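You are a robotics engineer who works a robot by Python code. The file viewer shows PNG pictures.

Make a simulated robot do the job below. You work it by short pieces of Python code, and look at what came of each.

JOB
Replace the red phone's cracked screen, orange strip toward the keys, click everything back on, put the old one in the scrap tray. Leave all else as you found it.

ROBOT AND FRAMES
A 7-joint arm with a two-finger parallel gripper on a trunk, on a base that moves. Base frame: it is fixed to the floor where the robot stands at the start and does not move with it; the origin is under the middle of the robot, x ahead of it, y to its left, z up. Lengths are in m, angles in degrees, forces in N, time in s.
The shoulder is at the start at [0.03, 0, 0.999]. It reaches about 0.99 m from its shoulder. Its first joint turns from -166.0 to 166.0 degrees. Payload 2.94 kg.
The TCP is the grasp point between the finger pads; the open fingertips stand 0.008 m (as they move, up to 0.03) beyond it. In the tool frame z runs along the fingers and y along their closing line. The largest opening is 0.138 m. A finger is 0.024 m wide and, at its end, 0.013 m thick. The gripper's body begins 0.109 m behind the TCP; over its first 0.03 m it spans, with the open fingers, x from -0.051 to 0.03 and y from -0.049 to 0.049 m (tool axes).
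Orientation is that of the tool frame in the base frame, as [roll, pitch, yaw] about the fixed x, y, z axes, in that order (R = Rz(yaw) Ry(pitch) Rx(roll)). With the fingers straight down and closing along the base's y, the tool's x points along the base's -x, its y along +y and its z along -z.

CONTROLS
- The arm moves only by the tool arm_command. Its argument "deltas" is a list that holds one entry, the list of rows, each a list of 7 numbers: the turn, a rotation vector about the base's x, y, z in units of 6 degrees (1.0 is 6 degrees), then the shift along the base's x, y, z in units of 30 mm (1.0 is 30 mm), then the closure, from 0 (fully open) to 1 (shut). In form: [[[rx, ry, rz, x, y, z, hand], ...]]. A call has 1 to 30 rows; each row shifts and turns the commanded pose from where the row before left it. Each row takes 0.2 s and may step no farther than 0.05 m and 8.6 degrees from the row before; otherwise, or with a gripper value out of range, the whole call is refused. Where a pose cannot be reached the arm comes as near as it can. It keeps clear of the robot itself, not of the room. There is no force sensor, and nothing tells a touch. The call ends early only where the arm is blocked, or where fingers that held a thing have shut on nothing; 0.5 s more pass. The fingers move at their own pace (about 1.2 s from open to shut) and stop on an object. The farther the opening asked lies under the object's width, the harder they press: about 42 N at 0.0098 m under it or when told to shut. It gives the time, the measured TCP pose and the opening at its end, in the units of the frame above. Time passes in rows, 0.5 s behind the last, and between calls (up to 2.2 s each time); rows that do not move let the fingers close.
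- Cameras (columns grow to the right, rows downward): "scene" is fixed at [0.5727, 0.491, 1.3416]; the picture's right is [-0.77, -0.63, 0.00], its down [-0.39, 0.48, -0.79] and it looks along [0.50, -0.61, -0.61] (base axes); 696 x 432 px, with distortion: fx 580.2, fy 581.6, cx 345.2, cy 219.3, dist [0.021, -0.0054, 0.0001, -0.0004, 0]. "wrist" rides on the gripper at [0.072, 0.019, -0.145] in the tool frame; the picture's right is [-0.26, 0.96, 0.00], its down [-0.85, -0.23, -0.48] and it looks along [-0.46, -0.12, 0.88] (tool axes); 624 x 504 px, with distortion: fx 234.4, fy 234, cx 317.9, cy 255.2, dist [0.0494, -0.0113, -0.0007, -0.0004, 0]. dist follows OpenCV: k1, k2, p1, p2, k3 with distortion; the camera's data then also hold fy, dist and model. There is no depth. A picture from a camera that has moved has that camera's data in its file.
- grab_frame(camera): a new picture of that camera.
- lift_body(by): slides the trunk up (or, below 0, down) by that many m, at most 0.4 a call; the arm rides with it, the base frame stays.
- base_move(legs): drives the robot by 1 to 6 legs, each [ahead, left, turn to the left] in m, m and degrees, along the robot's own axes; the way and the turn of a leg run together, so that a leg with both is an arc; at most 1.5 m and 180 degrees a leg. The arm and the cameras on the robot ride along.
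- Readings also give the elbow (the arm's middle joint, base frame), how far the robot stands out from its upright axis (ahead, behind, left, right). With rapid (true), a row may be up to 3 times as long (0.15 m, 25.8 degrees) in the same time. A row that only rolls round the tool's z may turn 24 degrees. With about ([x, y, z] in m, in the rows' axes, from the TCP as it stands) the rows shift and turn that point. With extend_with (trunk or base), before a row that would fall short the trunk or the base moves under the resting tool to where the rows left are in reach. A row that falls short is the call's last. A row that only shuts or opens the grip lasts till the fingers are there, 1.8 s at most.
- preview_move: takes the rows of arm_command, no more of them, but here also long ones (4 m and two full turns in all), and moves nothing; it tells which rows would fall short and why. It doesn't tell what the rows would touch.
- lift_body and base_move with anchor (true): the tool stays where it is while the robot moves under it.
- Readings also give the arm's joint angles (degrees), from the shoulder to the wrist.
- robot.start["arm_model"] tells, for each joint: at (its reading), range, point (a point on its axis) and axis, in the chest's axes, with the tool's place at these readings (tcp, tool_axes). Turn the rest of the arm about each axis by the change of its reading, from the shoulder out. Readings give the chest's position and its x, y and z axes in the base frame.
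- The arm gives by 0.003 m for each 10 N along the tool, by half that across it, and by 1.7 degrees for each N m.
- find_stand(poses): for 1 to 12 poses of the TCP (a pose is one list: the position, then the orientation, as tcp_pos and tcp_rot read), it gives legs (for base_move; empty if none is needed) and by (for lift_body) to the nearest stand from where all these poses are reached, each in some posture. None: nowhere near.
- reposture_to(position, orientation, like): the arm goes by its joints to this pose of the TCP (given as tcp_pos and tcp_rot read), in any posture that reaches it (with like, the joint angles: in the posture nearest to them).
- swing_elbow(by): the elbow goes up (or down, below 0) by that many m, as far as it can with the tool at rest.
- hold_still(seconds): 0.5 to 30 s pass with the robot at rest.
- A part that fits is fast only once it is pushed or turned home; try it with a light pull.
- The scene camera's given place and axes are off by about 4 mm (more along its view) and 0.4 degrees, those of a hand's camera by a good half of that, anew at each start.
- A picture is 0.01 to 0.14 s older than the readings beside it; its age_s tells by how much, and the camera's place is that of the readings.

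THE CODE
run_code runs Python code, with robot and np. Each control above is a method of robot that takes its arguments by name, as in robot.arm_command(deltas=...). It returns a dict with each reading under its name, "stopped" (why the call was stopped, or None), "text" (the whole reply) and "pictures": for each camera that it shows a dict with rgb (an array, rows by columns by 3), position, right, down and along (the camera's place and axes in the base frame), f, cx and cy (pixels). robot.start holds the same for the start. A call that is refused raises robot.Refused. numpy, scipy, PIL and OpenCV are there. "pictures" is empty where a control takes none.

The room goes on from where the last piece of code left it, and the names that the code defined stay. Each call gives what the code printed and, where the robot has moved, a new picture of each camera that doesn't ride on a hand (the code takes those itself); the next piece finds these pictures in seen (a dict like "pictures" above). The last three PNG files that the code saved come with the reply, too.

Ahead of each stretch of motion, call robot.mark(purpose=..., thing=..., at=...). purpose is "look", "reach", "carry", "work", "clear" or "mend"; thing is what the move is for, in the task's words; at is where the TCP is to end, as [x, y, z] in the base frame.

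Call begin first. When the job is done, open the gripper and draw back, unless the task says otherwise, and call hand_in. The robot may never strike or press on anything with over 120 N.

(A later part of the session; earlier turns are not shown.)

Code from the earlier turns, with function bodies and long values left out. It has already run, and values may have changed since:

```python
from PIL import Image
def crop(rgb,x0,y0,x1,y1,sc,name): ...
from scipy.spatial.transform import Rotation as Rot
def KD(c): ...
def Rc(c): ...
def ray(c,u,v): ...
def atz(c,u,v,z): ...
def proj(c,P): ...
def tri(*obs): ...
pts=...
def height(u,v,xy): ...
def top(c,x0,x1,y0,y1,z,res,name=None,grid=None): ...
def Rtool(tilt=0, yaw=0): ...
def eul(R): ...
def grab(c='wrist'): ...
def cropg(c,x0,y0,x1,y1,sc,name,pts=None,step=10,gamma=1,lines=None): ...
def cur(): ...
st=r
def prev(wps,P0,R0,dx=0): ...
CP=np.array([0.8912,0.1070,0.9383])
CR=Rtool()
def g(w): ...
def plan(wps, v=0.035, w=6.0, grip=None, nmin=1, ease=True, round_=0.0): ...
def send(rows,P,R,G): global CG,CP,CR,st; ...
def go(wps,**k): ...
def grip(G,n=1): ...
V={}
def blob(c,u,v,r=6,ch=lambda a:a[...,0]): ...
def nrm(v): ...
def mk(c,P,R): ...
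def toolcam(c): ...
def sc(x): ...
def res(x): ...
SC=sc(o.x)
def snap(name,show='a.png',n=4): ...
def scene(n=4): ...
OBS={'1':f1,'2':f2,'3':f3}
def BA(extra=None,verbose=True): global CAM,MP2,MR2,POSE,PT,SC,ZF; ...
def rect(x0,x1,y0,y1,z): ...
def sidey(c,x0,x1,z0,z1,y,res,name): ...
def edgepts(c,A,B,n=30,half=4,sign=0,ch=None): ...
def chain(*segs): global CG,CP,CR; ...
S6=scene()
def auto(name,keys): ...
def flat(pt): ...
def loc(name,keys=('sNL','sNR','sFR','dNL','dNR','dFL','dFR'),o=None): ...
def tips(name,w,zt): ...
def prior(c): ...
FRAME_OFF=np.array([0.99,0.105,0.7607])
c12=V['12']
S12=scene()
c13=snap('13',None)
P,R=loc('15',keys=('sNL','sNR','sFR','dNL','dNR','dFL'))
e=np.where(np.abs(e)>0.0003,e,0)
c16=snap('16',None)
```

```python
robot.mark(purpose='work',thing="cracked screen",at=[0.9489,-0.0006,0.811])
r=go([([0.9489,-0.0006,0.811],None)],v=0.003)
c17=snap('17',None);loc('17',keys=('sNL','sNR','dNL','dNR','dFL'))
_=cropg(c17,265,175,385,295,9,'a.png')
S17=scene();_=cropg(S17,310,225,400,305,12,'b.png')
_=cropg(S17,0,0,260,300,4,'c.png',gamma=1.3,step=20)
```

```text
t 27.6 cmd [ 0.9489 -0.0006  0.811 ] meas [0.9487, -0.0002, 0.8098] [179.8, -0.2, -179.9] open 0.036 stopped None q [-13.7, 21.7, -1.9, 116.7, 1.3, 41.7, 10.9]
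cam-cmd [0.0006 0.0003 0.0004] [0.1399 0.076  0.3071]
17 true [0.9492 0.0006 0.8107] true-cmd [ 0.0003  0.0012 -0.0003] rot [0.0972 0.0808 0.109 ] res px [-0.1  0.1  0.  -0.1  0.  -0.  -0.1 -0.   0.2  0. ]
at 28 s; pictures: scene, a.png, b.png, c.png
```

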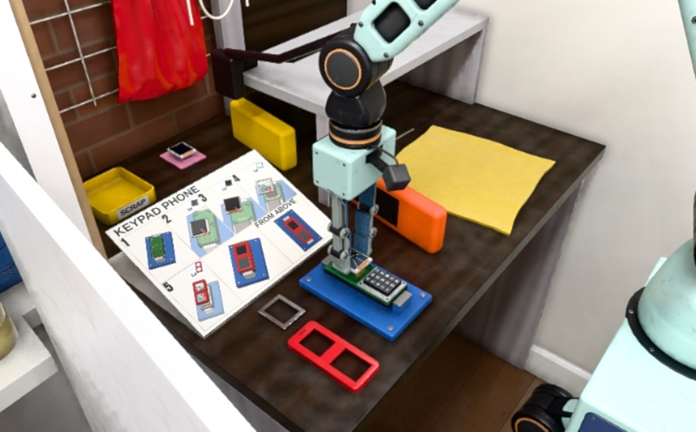

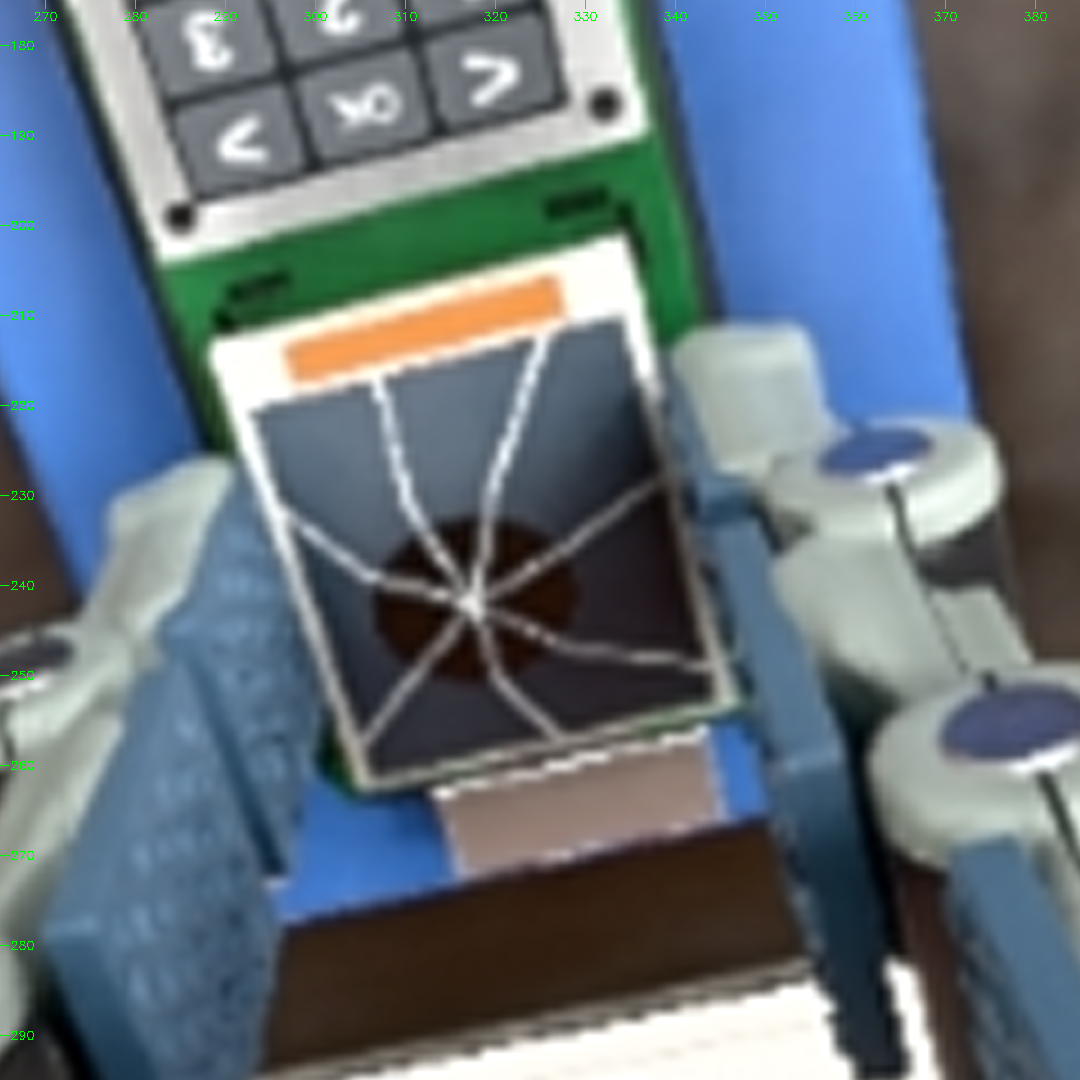

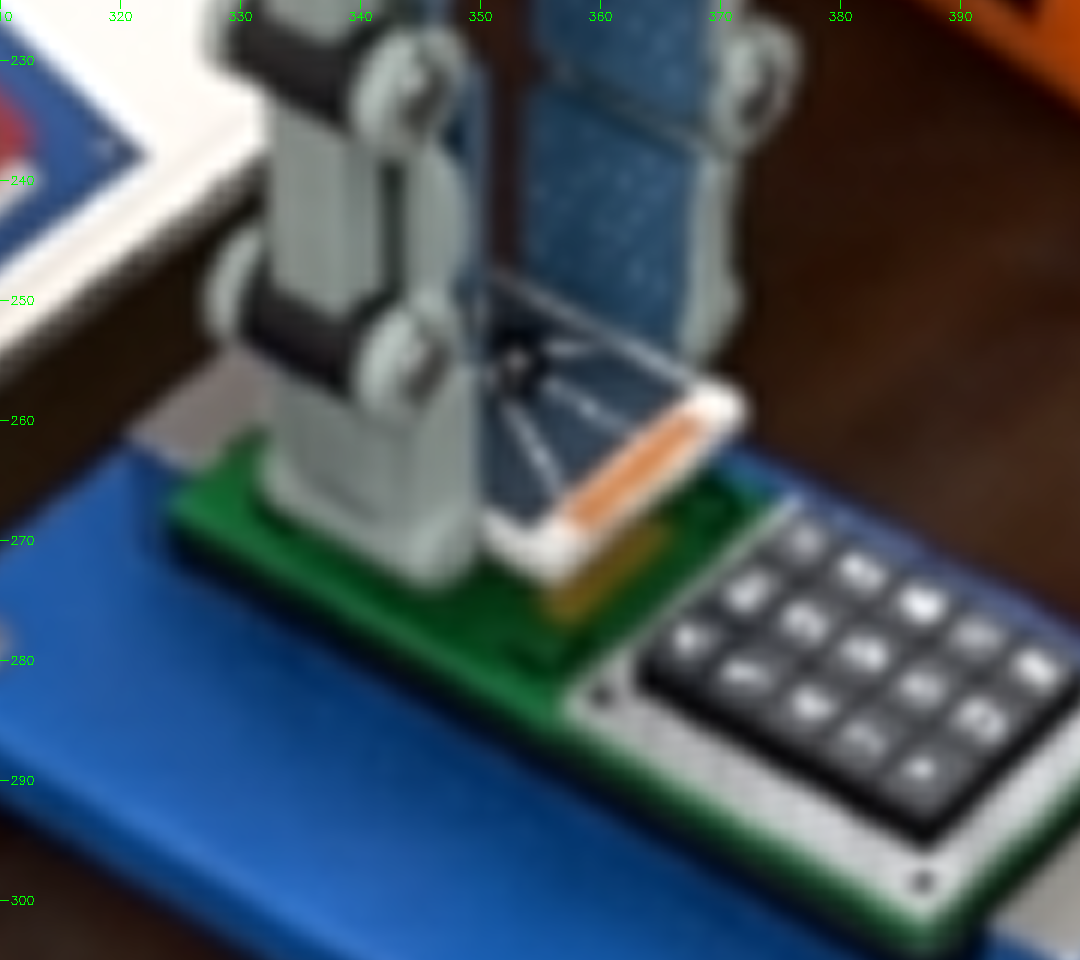

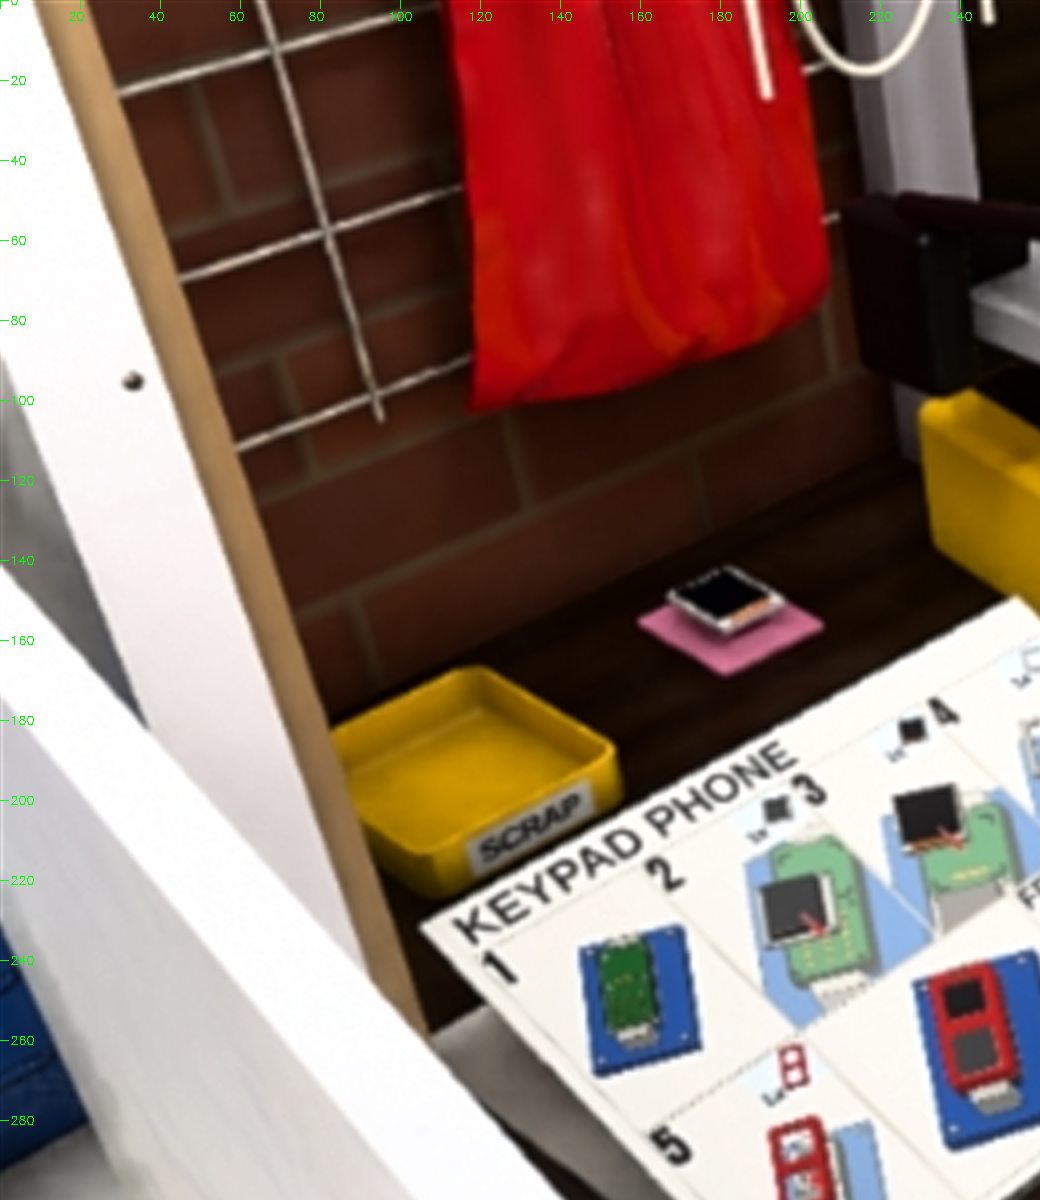

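```python
robot.mark(purpose='carry',thing="cracked screen",at=[1.12,0.07,0.96])
rows,P,R,G=plan([([0.955,0.0,0.85],Rtool(4)),([1.12,0.07,0.96],Rtool(52))],v=0.035,w=7,round_=0.04)
print(robot.preview_move(deltas=[rows])['text'])
r=send(rows,P,R,G)
c18=snap('18',None);crop(c18['rgb'],0,0,624,504,2,'a.png')
_=cropg(c18,150,200,420,420,5,'b.png',gamma=.7)
S18=scene();_=cropg(S18,310,225,400,305,12,'c.png')
```

```text
every row is in reach
t 30.0 cmd [1.12 0.07 0.96] meas [1.1208, 0.0692, 0.9593] [179.8, 51.8, -180.0] open 0.036 stopped None q [-72.5, 24.1, -58.8, 118.3, -63.4, -1.1, 89.1]
cam-cmd [ 0.0012 -0.0017  0.0014] [0.1086 0.2152 0.2321]
at 30 s; pictures: scene, a.png, b.png, c.png
```

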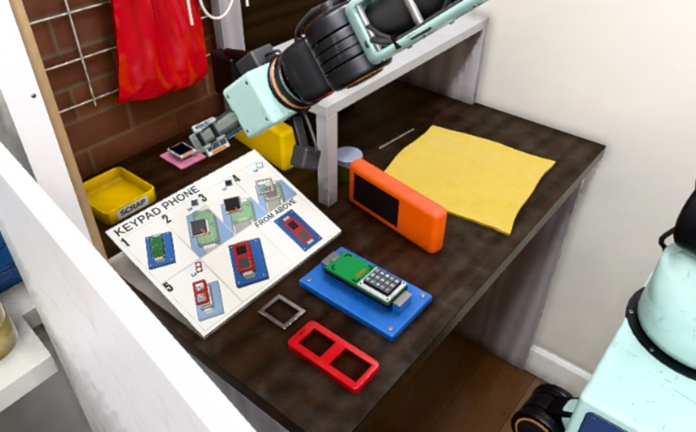

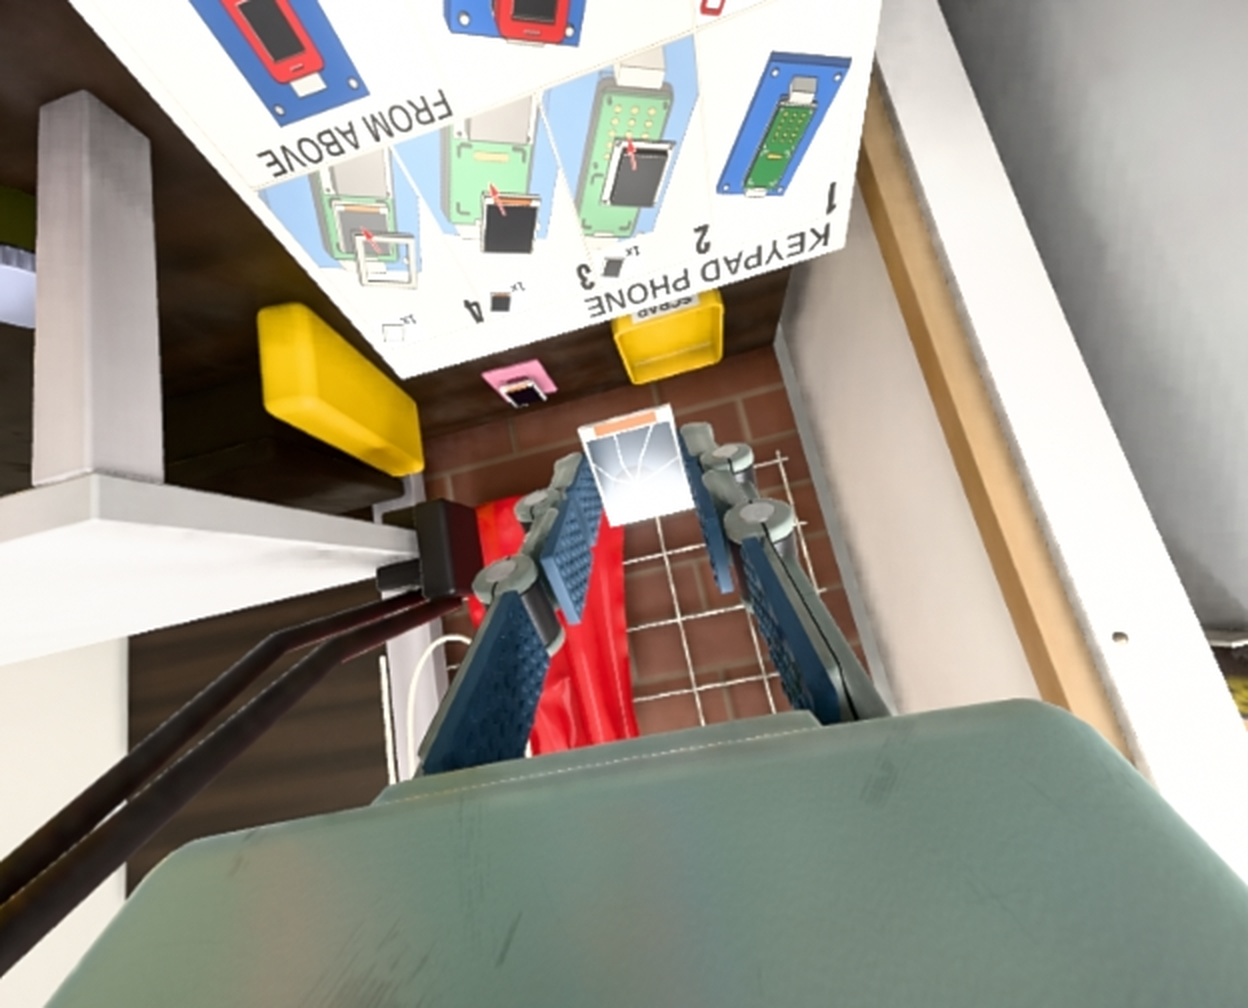

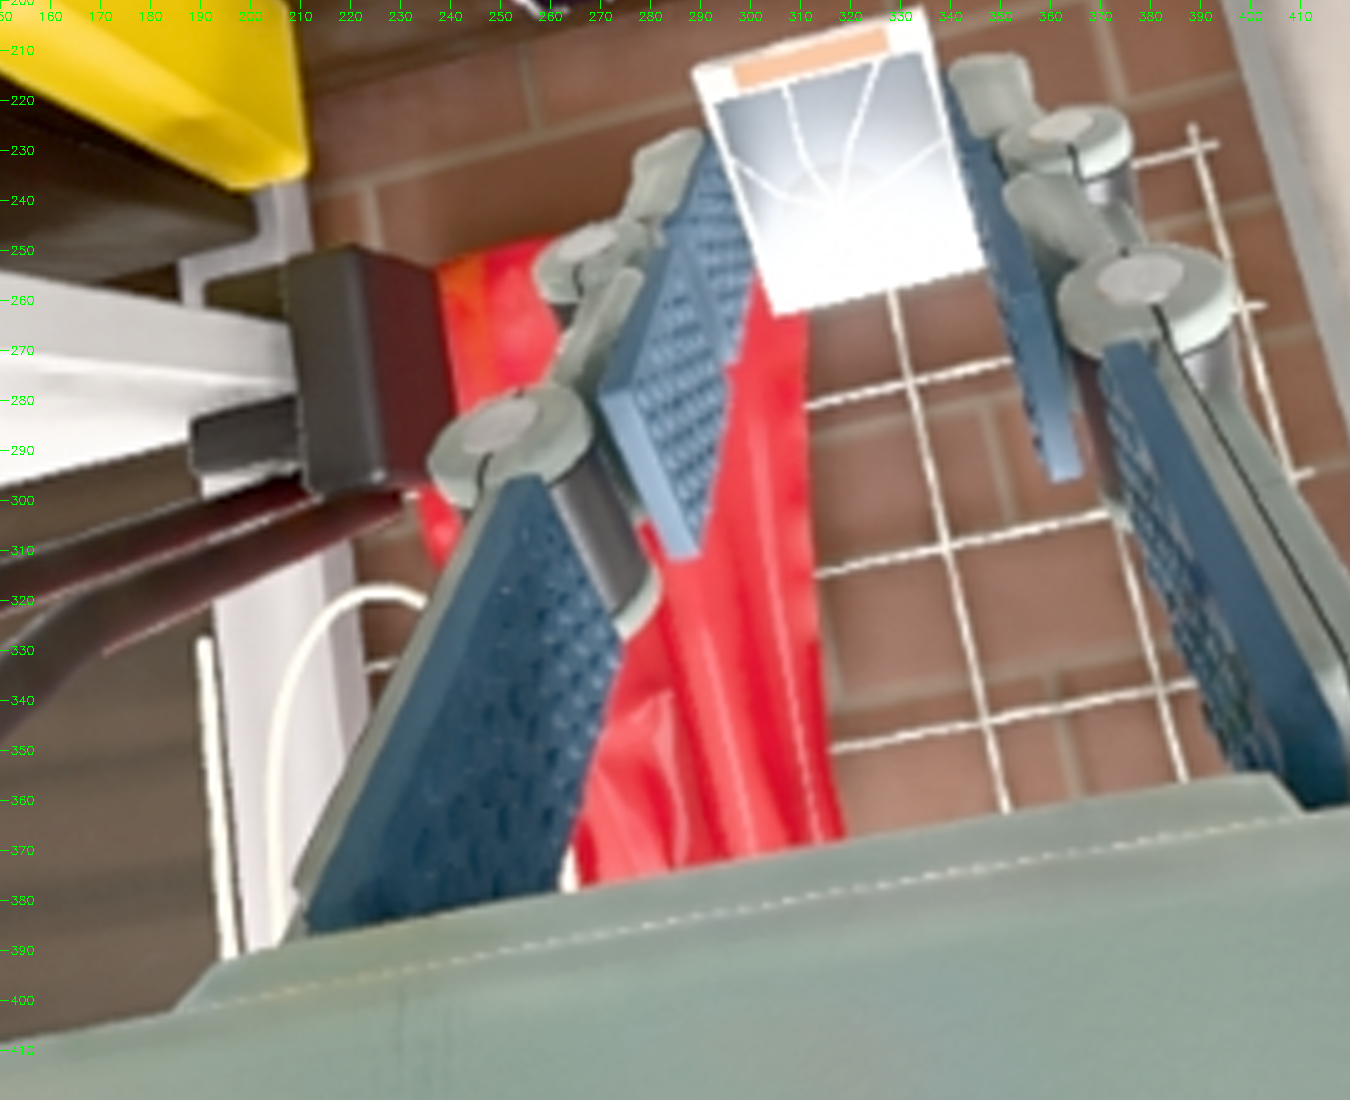

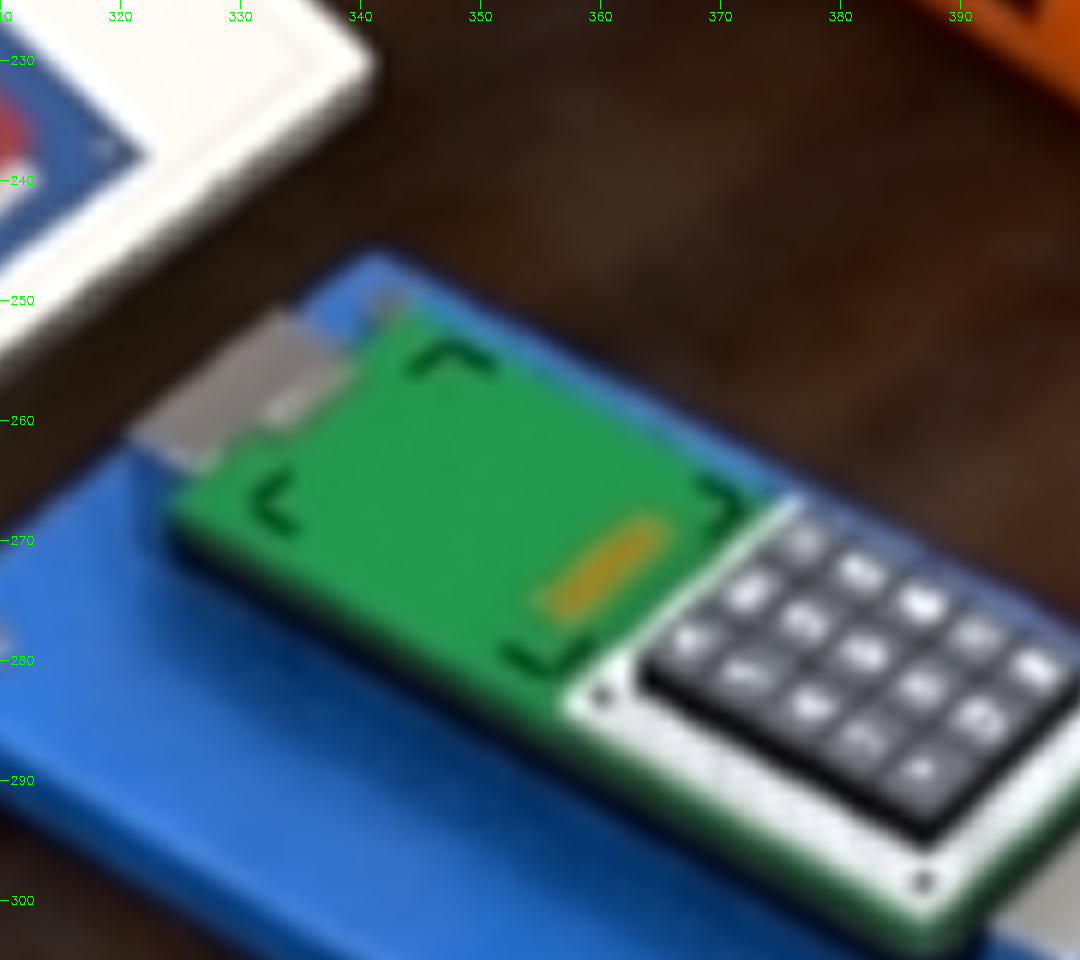

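```python
print(st['text'])
def pcam(name):
    c=V[name];P,R=prior(c);return mk(c,P+R@MP2,R@MR2)
k18=pcam('18')
M={'cord end R':((247,6),(191,327.5)),'loop bottom':((216,17.5),(225,318.5)),'clamp top near-left':((231,59),(225.5,296)),'clamp bot near-left':((235,98),(221,248.5)),'clamp bot far-left':((216,90),(237,253)),'shelf corner top':((327,106),(48,260)),'arm elbow':((279,56),(166,326)),'sheetFL':((105,231),(422.5,124)),'sheetFR':((254,149),(201,189.5)),'post screw':((33,95),(560,318.5)),'bag corner':((117,102),(305,243)),'grid':((81.5,57.5),(332,277)),'grid2':((68,12),(339,309)),'post foot':((328,206),(42,45))}
for k,(a,b) in M.items(): print(k,*tri((SC,*a),(k18,*b)))
def atx(c,u,v,x):
    o,d=ray(c,u,v);return o+d*(x-o[0])/d[0]
for x in (1.3,1.36,1.4,1.44,1.49): print(x,'limit',atx(k18,290,373,x),'cordL',atx(k18,264,376,x),atx(SC,191.5,24,x))
_=cropg(k18,225,135,375,215,9,'a.png')
_=cropg(S17,75,130,215,230,9,'b.png')
_=cropg(k18,0,200,260,504,4,'c.png',gamma=.7,step=20)
```

```text
time: 30.0
tcp_pos: [1.1208, 0.0692, 0.9593]
tcp_rot: [179.8, 51.8, -180.0]
opening: 0.036
joint angles: [-72.5, 24.1, -58.8, 118.3, -63.4, -1.1, 89.1]
elbow: [0.6143, 0.0607, 1.3213]
joints allow a turn about the tool's z of: [230.0, -300.0]
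trunk travel left (down, up): [-0.219, 0.235]
robot x, y, heading: [0.5071, -0.088, -0.2]
stands out: [0.646, 0.283, 0.283, 0.283]
chest position: [0.5064, -0.0891, 0.998]
chest axes: [[1.0, 0.0, 0.0], [0.0, 1.0, -0.0002], [0.0, 0.0002, 1.0]]
cord end R [ 1.3745 -0.2242  0.9923] [0.0017, 0.0017]
loop bottom [ 1.3787 -0.1569  0.9891] [0.0003, 0.0003]
clamp top near-left [ 1.279  -0.0948  0.9601] [0.0013, 0.0013]
clamp bot near-left [ 1.2802 -0.0934  0.8904] [0.0024, 0.0024]
clamp bot far-left [ 1.3298 -0.0945  0.889 ] [0.0027, 0.0027]
shelf corner top [ 1.1084 -0.1313  0.9202] [0.0024, 0.0024]
arm elbow [ 1.1849 -0.1088  0.9859] [0.0026, 0.0026]
sheetFL [1.2303 0.2061 0.8187] [0.0009, 0.0009]
sheetFR [ 1.2147 -0.069   0.8301] [0.0005, 0.0005]
post screw [1.2041 0.2468 1.0482] [0.0004, 0.0004]
bag corner [ 1.4945 -0.0016  0.8538] [0.0025, 0.0025]
grid [1.4927 0.042  0.9487] [0.0004, 0.0004]
grid2 [1.4974 0.0409 1.0213] [0.0012, 0.0012]
post foot [ 1.1091 -0.1332  0.7232] [0.0007, 0.0007]
1.3 limit [ 1.3    -0.0262  1.0804] cordL [ 1.3    -0.0637  1.0781] [ 1.3    -0.0459  1.0257]
1.36 limit [ 1.36   -0.0466  1.096 ] cordL [ 1.36   -0.0908  1.0933] [ 1.36   -0.0899  1.    ]
1.4 limit [ 1.4    -0.0602  1.1064] cordL [ 1.4    -0.1088  1.1034] [ 1.4    -0.1192  0.9829]
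1.44 limit [ 1.44   -0.0737  1.1168] cordL [ 1.44   -0.1268  1.1135] [ 1.44   -0.1486  0.9658]
1.49 limit [ 1.49   -0.0907  1.1298] cordL [ 1.49   -0.1494  1.1261] [ 1.49   -0.1852  0.9444]
at 30 s; pictures: a.png, b.png, c.png
```

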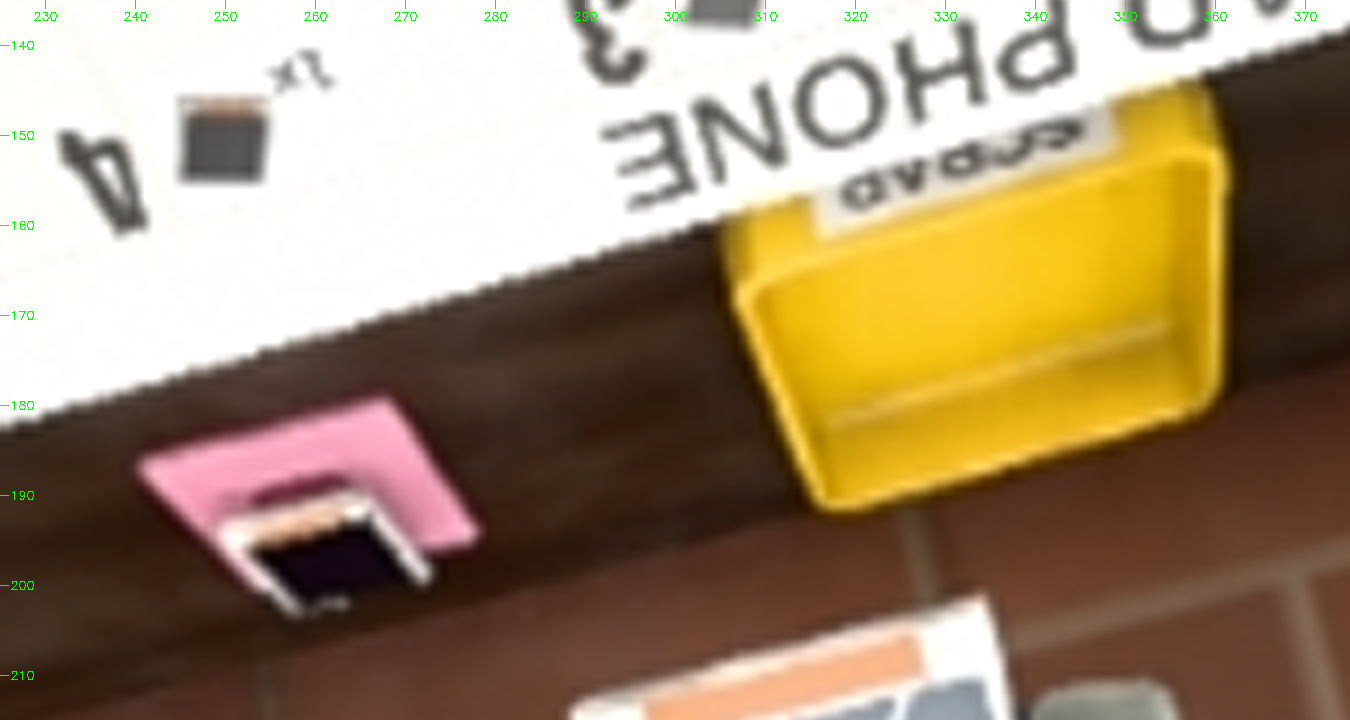

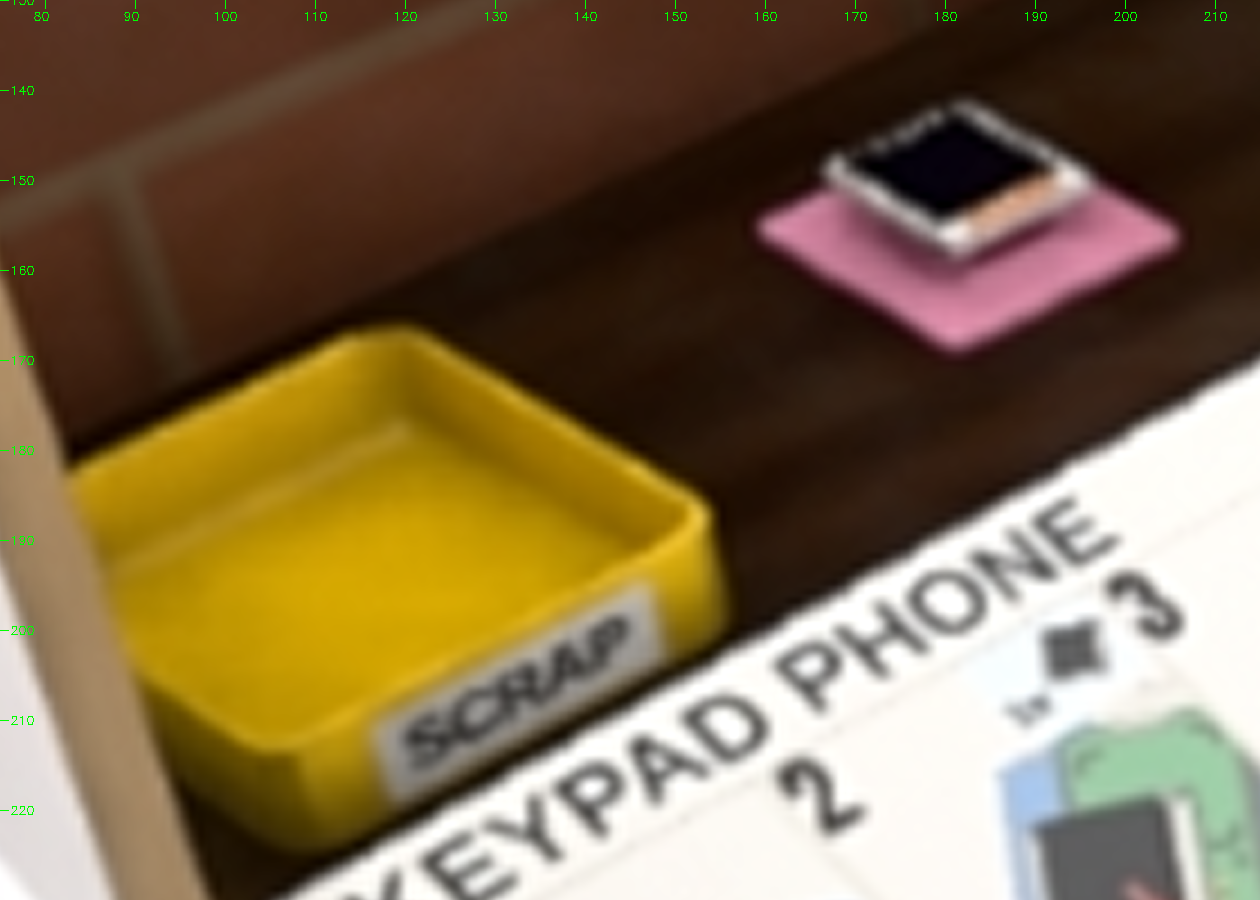

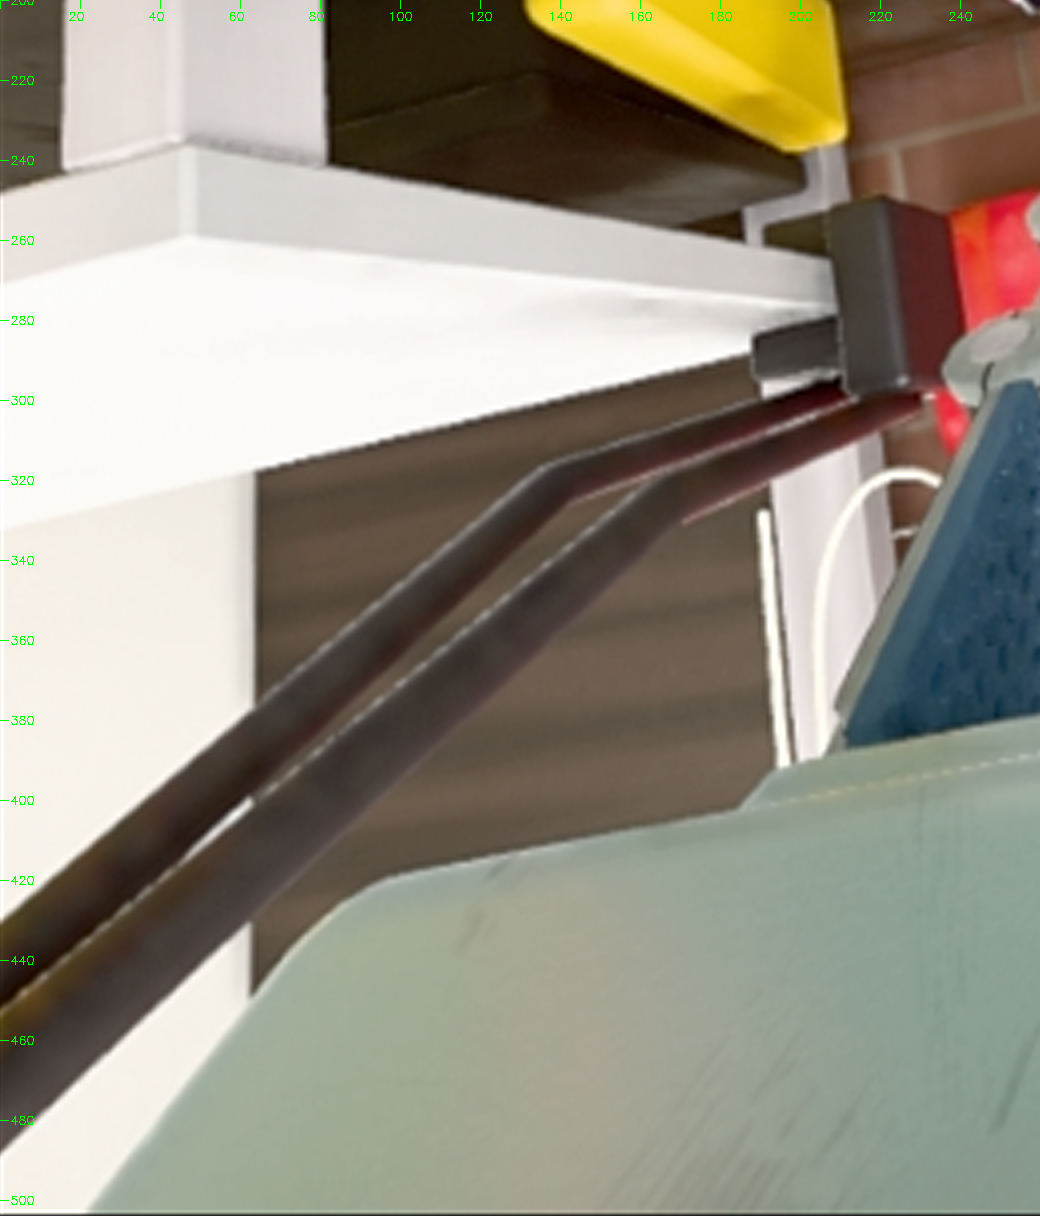

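```python
AM=robot.start['arm_model']
def fk(q,chest,head=0):
    T=np.eye(4);out=[];ax=[]
    B=np.eye(4);B[:3,:3]=Rot.from_euler('z',head,degrees=True).as_matrix();B[:3,3]=chest;T=B.copy();Ts=[]
    for i in range(7):
        p=np.array(AM['point'][i]);a=nrm(AM['axis'][i]);out.append(T[:3,:3]@p+T[:3,3]);ax.append(T[:3,:3]@a)
        R=Rot.from_rotvec(a*np.radians(q[i]-AM['at'][i])).as_matrix();E=np.eye(4);E[:3,:3]=R;E[:3,3]=p-R@p;T=T@E;Ts.append(T.copy())
    return np.array(out),np.array(ax),T[:3,:3]@np.array(AM['tcp'])+T[:3,3],T[:3,:3]@np.array(AM['tool_axes']).T
def aty(c,u,v,y):
    o,d=ray(c,u,v);return o+d*(y-o[1])/d[1]
# plane of the left rod from the wrist camera
def plane(c,a,b):
    o,d1=ray(c,*a);_,d2=ray(c,*b);return o,nrm(np.cross(d1,d2))
def onplane(c,uv,pl):
    o,d=ray(c,*uv);return o+d*((pl[0]-o)@pl[1])/(d@pl[1])
pl=plane(k18,(166,326),(0,471))
for uv in [(282,60),(310,49),(337,39),(357,32),(375,27)]: print(uv,onplane(SC,uv,pl),aty(SC,*uv,-0.105))
for y in (-0.06,-0.08,-0.11,-0.14,-0.17): print(y,'Ljaw top',aty(SC,357,24,y),'bot',aty(SC,358,51,y),'Rjaw top',aty(SC,393,8,y))
_=cropg(SC,200,0,420,110,6,'a.png',gamma=.5)
ims=[]
for nm,S in (('12',S12),('18',S18),('6',S6)):
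    s_=V[nm]['st'];J,A,P,R=fk(s_['joint angles'],s_['chest position']);print(P,s_['tcp_pos'])
    S=dict(SC,rgb=S['rgb'])
    pp=[J[5]+A[5]*d for d in np.arange(-.05,.051,.01)]+[P-R[:,2]*d for d in (0.109,.14,.17,.2)]+[P+R@[a,b,z] for a in (-.051,.03) for b in (-.049,.049) for z in (-.109,-.16)]
    u,v=proj(S,J[5])[0];u=int(u);v=max(int(v),60)
    ims.append(cropg(S,u-110,v-60,u+100,v+140,3.2,None,pts=proj(S,pp),gamma=.6,step=20))
Image.fromarray(np.hstack(ims[:2])).save('b.png');Image.fromarray(ims[2]).save('c.png')
for k,(a,b) in {'nNL':((181.3,157),(265.5,189.7)),'nNR':((196.5,150),(248.8,193.2)),'nFL':((166.2,148.4),(273,199.4)),'nFR':((182,141.3),(257.3,203.6)),'pNL':((181.3,169),(268,179.2)),'pNR':((206.5,156.2),(240,186.5)),'pFL':((158.7,155.3),(278.6,195)),'tNR':((153,185.5),(307,167.5)),'tFR':((118.5,166.3),(316,191.3)),'tNL':((106,213.7),(360,151.5))}.items(): print(k,*tri((SC,*a),(k18,*b)))
```

```text
(282, 60) [ 1.1597 -0.0934  0.9919] [ 1.1715 -0.105   0.985 ]
(310, 49) [ 1.1063 -0.0972  1.0212] [ 1.1135 -0.105   1.017 ]
(337, 39) [ 1.0584 -0.0991  1.0467] [ 1.0633 -0.105   1.0438]
(357, 32) [ 1.025  -0.0995  1.064 ] [ 1.0293 -0.105   1.0615]
(375, 27) [ 0.9948 -0.0971  1.0782] [ 1.0005 -0.105   1.0747]
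-0.06 Ljaw top [ 0.9948 -0.06    1.092 ] bot [ 0.9924 -0.06    1.0593] Rjaw top [ 0.944  -0.06    1.1216]
-0.08 Ljaw top [ 1.0102 -0.08    1.0831] bot [ 1.0078 -0.08    1.0491] Rjaw top [ 0.9576 -0.08    1.1137]
-0.11 Ljaw top [ 1.0334 -0.11    1.0696] bot [ 1.0308 -0.11    1.0339] Rjaw top [ 0.978  -0.11    1.1019]
-0.14 Ljaw top [ 1.0566 -0.14    1.0562] bot [ 1.0539 -0.14    1.0187] Rjaw top [ 0.9984 -0.14    1.0901]
-0.17 Ljaw top [ 1.0797 -0.17    1.0428] bot [ 1.0769 -0.17    1.0034] Rjaw top [ 1.0188 -0.17    1.0782]
[0.9918 0.1058 0.7593] [0.9921, 0.1058, 0.76]
[1.121  0.0689 0.9583] [1.1208, 0.0692, 0.9593]
[0.8862 0.1194 0.7601] [0.8856, 0.1194, 0.7607]
nNL [ 1.3922 -0.0431  0.755 ] [0.0004, 0.0004]
nNR [ 1.3927 -0.0792  0.7528] [0.0008, 0.0008]
nFL [ 1.4387 -0.0443  0.7558] [0.0001, 0.0001]
nFR [ 1.4369 -0.0807  0.7562] [0.0006, 0.0006]
pNL [ 1.38   -0.0303  0.7408] [0.0004, 0.0004]
pNR [ 1.3766 -0.0882  0.7421] [0.0002, 0.0002]
pFL [ 1.4503 -0.0325  0.7424] [0.0009, 0.0009]
tNR [1.3454 0.0532 0.7619] [0.0008, 0.0008]
tFR [1.4497 0.0522 0.7586] [0.0001, 0.0001]
tNL [1.3411 0.1483 0.7614] [0.0011, 0.0011]
at 30 s; pictures: a.png, b.png, c.png
```

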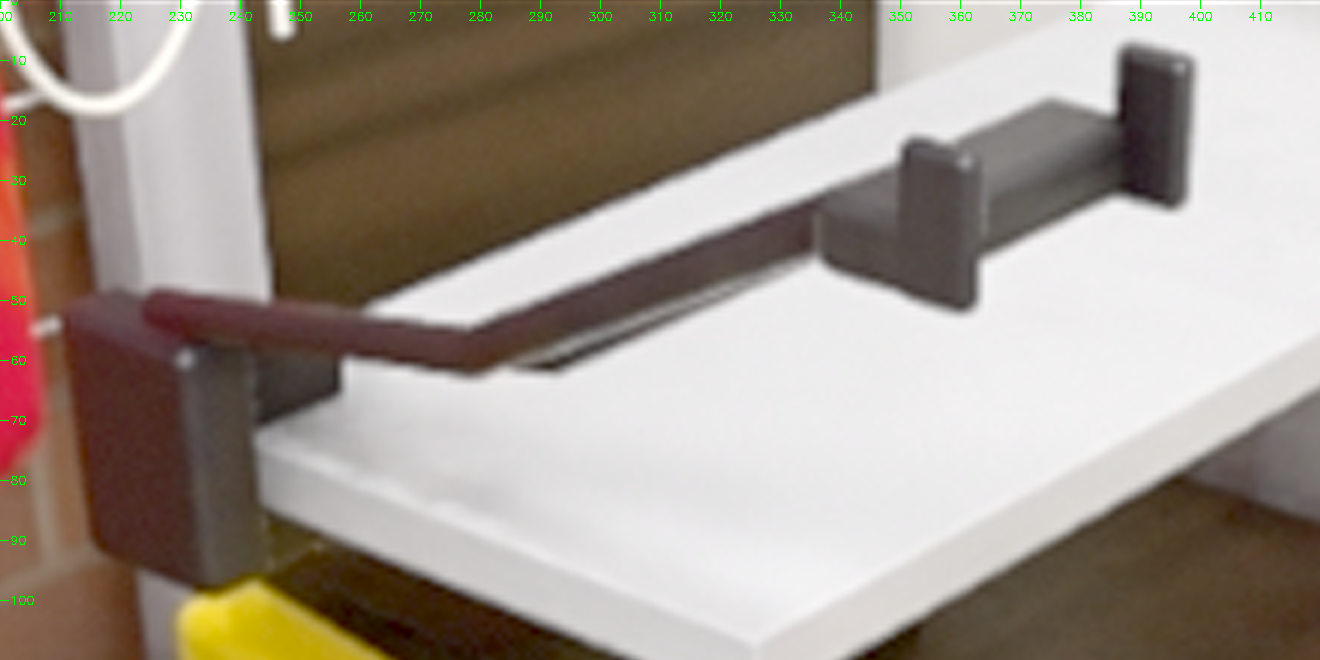

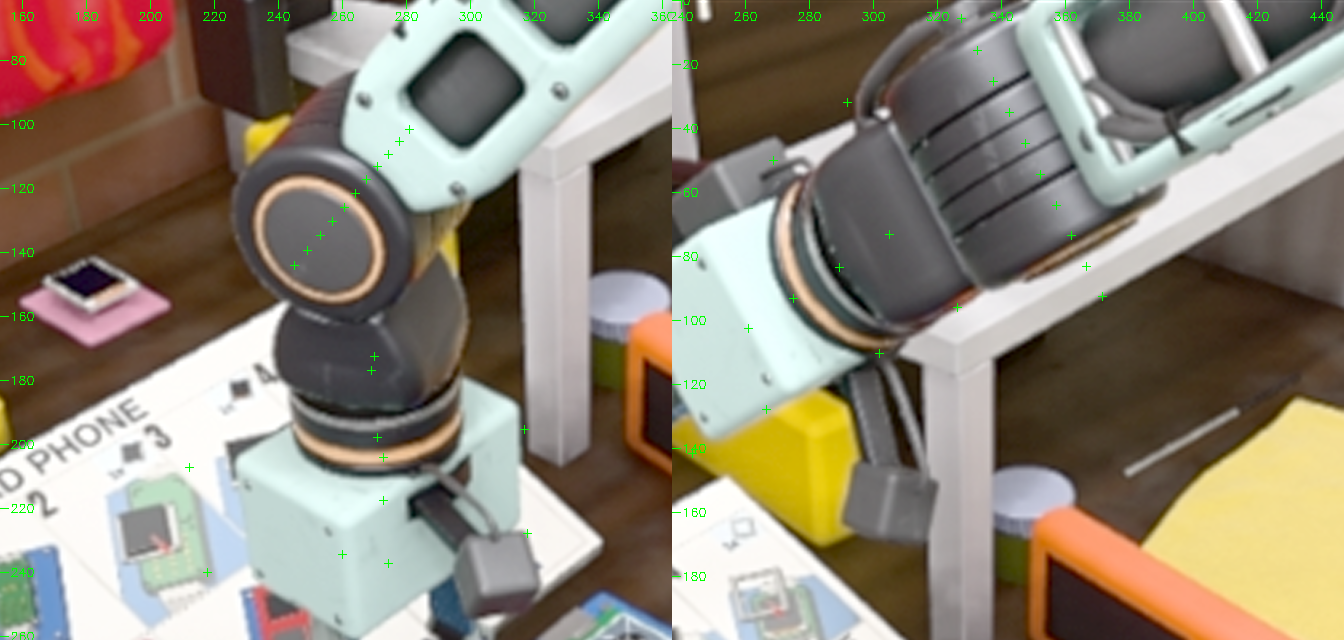

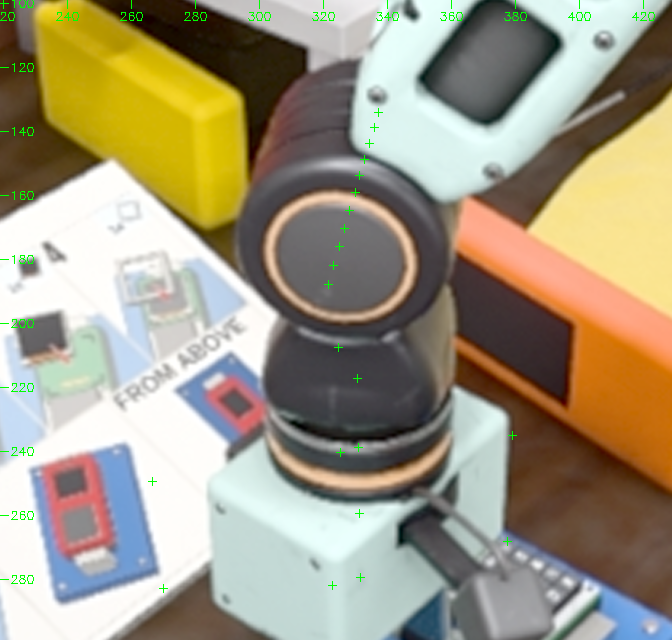

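```python
print('knees',tri((CAM['1'],295,80),(CAM['6'],279,66)),tri((CAM['1'],262,93),(CAM['6'],235,87)),tri((CAM['1'],152,124),(CAM['6'],88,128)))
print('thigh low end',tri((CAM['1'],103,57),(CAM['6'],8,22)))
robot.mark(purpose='carry',thing="cracked screen",at=[1.12,0.07,1.11])
st=robot.lift_body(by=0.15);print(st['text'])
CP=CP+[0,0,0.15]
c19=snap('19',None);crop(c19['rgb'],0,0,624,504,2,'a.png')
_=cropg(c19,130,130,400,400,4.5,'b.png',gamma=.7,step=20)
```

```text
knees (array([0.7188, 0.0995, 0.4339]), [0.0006, 0.0006]) (array([0.7178, 0.014 , 0.3983]), [0.001, 0.001]) (array([ 0.7094, -0.2745,  0.3964]), [0.0009, 0.0009])
thigh low end (array([ 0.5641, -0.2956,  0.3974]), [0.0083, 0.0083])
time: 32.5
tcp_pos: [1.1202, 0.0702, 1.1081]
tcp_rot: [179.9, 51.7, -180.0]
opening: 0.036
joint angles: [-73.7, 25.1, -60.5, 118.3, -75.6, -2.0, 102.0]
elbow: [0.6138, 0.0633, 1.4672]
trunk travel left (down, up): [-0.369, 0.085]
robot x, y, heading: [0.5071, -0.088, -0.2]
stands out: [0.646, 0.283, 0.283, 0.283]
chest position: [0.506, -0.0885, 1.1484]
chest axes: [[1.0, 0.0, 0.0], [0.0, 1.0, 0.0], [0.0, 0.0, 1.0]]
cam-cmd [-0.0003 -0.0017 -0.0005] [0.1202 0.239  0.1564]
at 33 s; pictures: scene, a.png, b.png
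```

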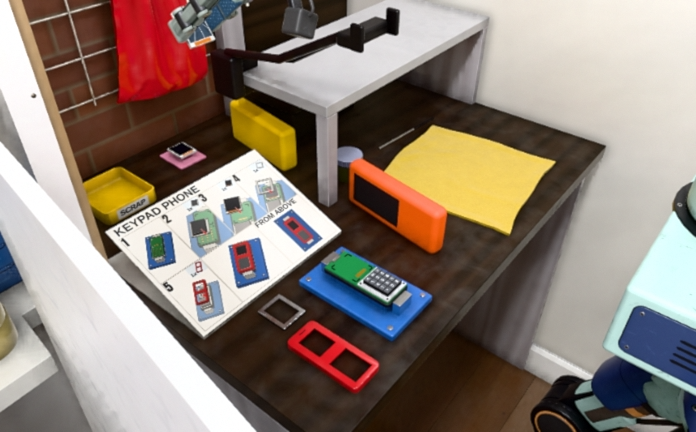

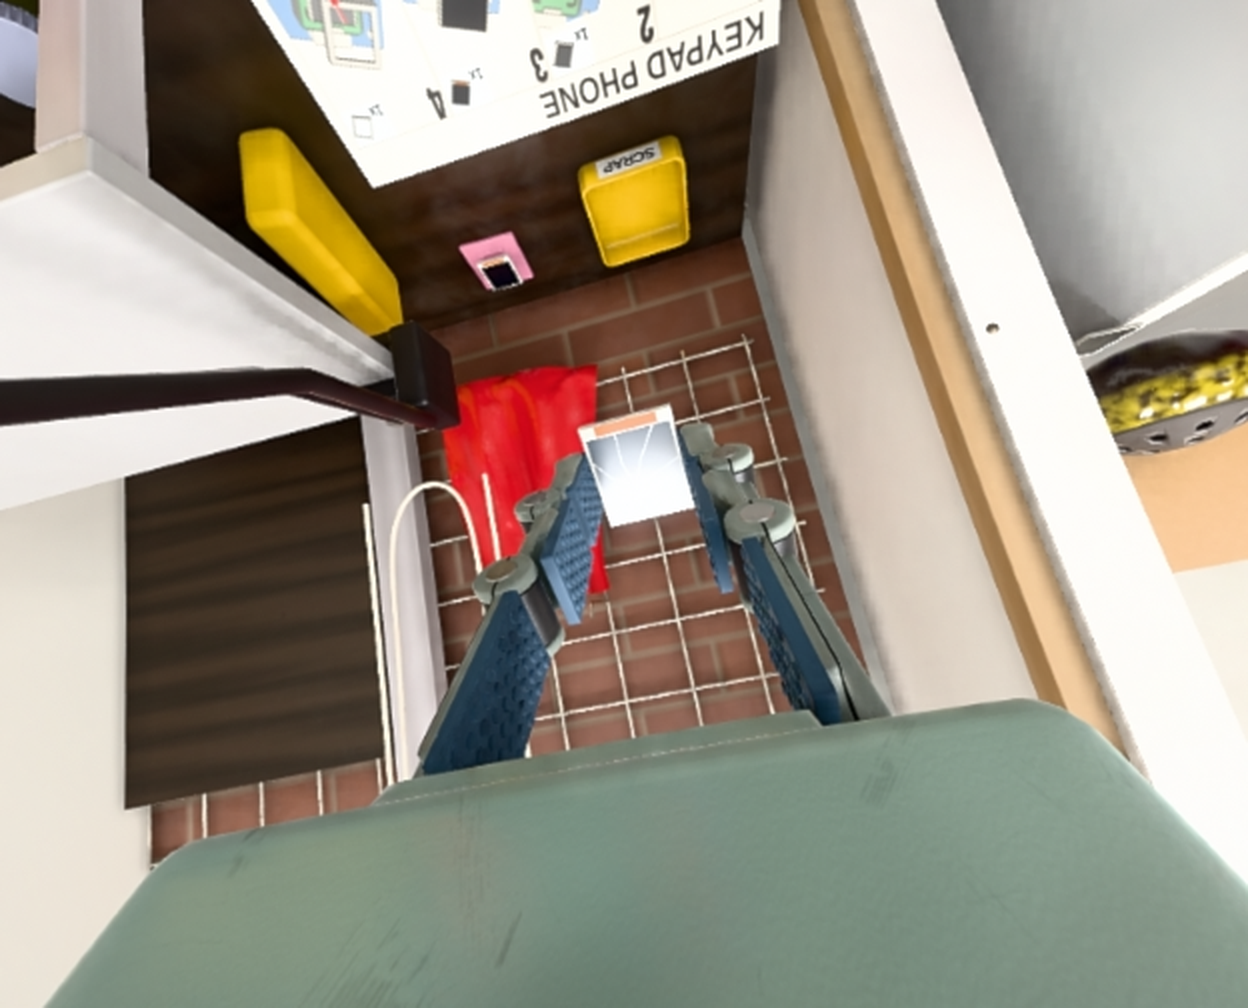

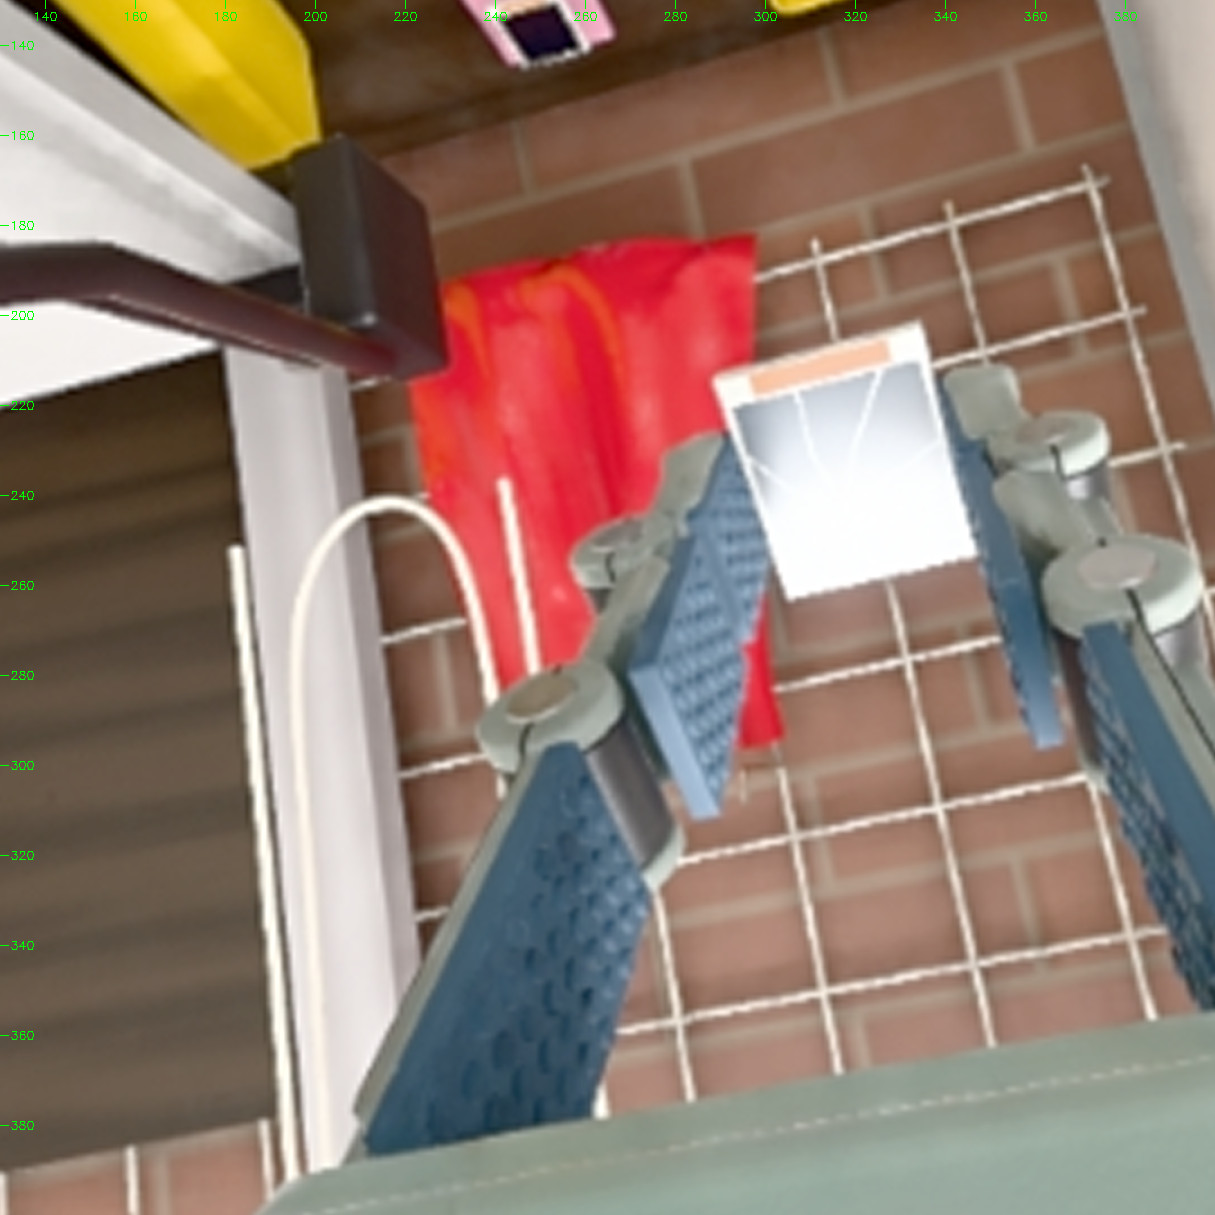

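```python
k19=pcam('19');S19=scene()
print('cord L end',tri((SC,191.5,24.5),(k19,242,236.3)))
print('cord R end',tri((SC,247,6),(k19,182.5,251.3),(k18,191,327.5)))
print('loop',tri((SC,216,17.5),(k19,218,241.5),(k18,225,318.5)))
print('clamp',tri((SC,231,59),(k19,212,201.3),(k18,225.5,296)),tri((SC,211,51),(k19,229.5,211.5)))
print('cord up',atx(k19,263.5,376,1.375),atx(k19,248.5,277,1.375))
pl=plane(k19,(398,0),(520,350));print('post',onplane(SC,(23,0),pl),onplane(SC,(108,259),pl))
_=cropg(k19,215,55,360,155,9,'a.png')
_=cropg(S19,510,280,696,432,6,'b.png',gamma=.6,lines=[proj(SC,[[x,-0.3,.70],[x,0.1,.70]]) for x in (0.617,0.637,0.657)])
for z in (.55,.6,.65,.7,.73): print(z,atz(SC,592,388,z))
```

```text
cord L end (array([ 1.3728, -0.0991,  0.9939]), [0.0001, 0.0001])
cord R end (array([ 1.3759, -0.2254,  0.9924]), [0.0017, 0.0007, 0.0019])
loop (array([ 1.3773, -0.1543,  0.9898]), [0.001, 0.0029, 0.0019])
clamp (array([ 1.2808, -0.096 ,  0.9598]), [0.0013, 0.0006, 0.0014]) (array([ 1.3186, -0.0893,  0.9655]), [0.0001, 0.0001])
cord up [ 1.375  -0.0987  1.2461] [ 1.375  -0.0997  1.0733]
post [1.2196 0.2177 1.1399] [1.2227 0.2174 0.7772]
0.55 [ 0.6175 -0.2077  0.55  ]
0.6 [ 0.6145 -0.1635  0.6   ]
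0.65 [ 0.6115 -0.1193  0.65  ]
0.7 [ 0.6085 -0.075   0.7   ]
0.73 [ 0.6067 -0.0485  0.73  ]
at 33 s; pictures: a.png, b.png
```

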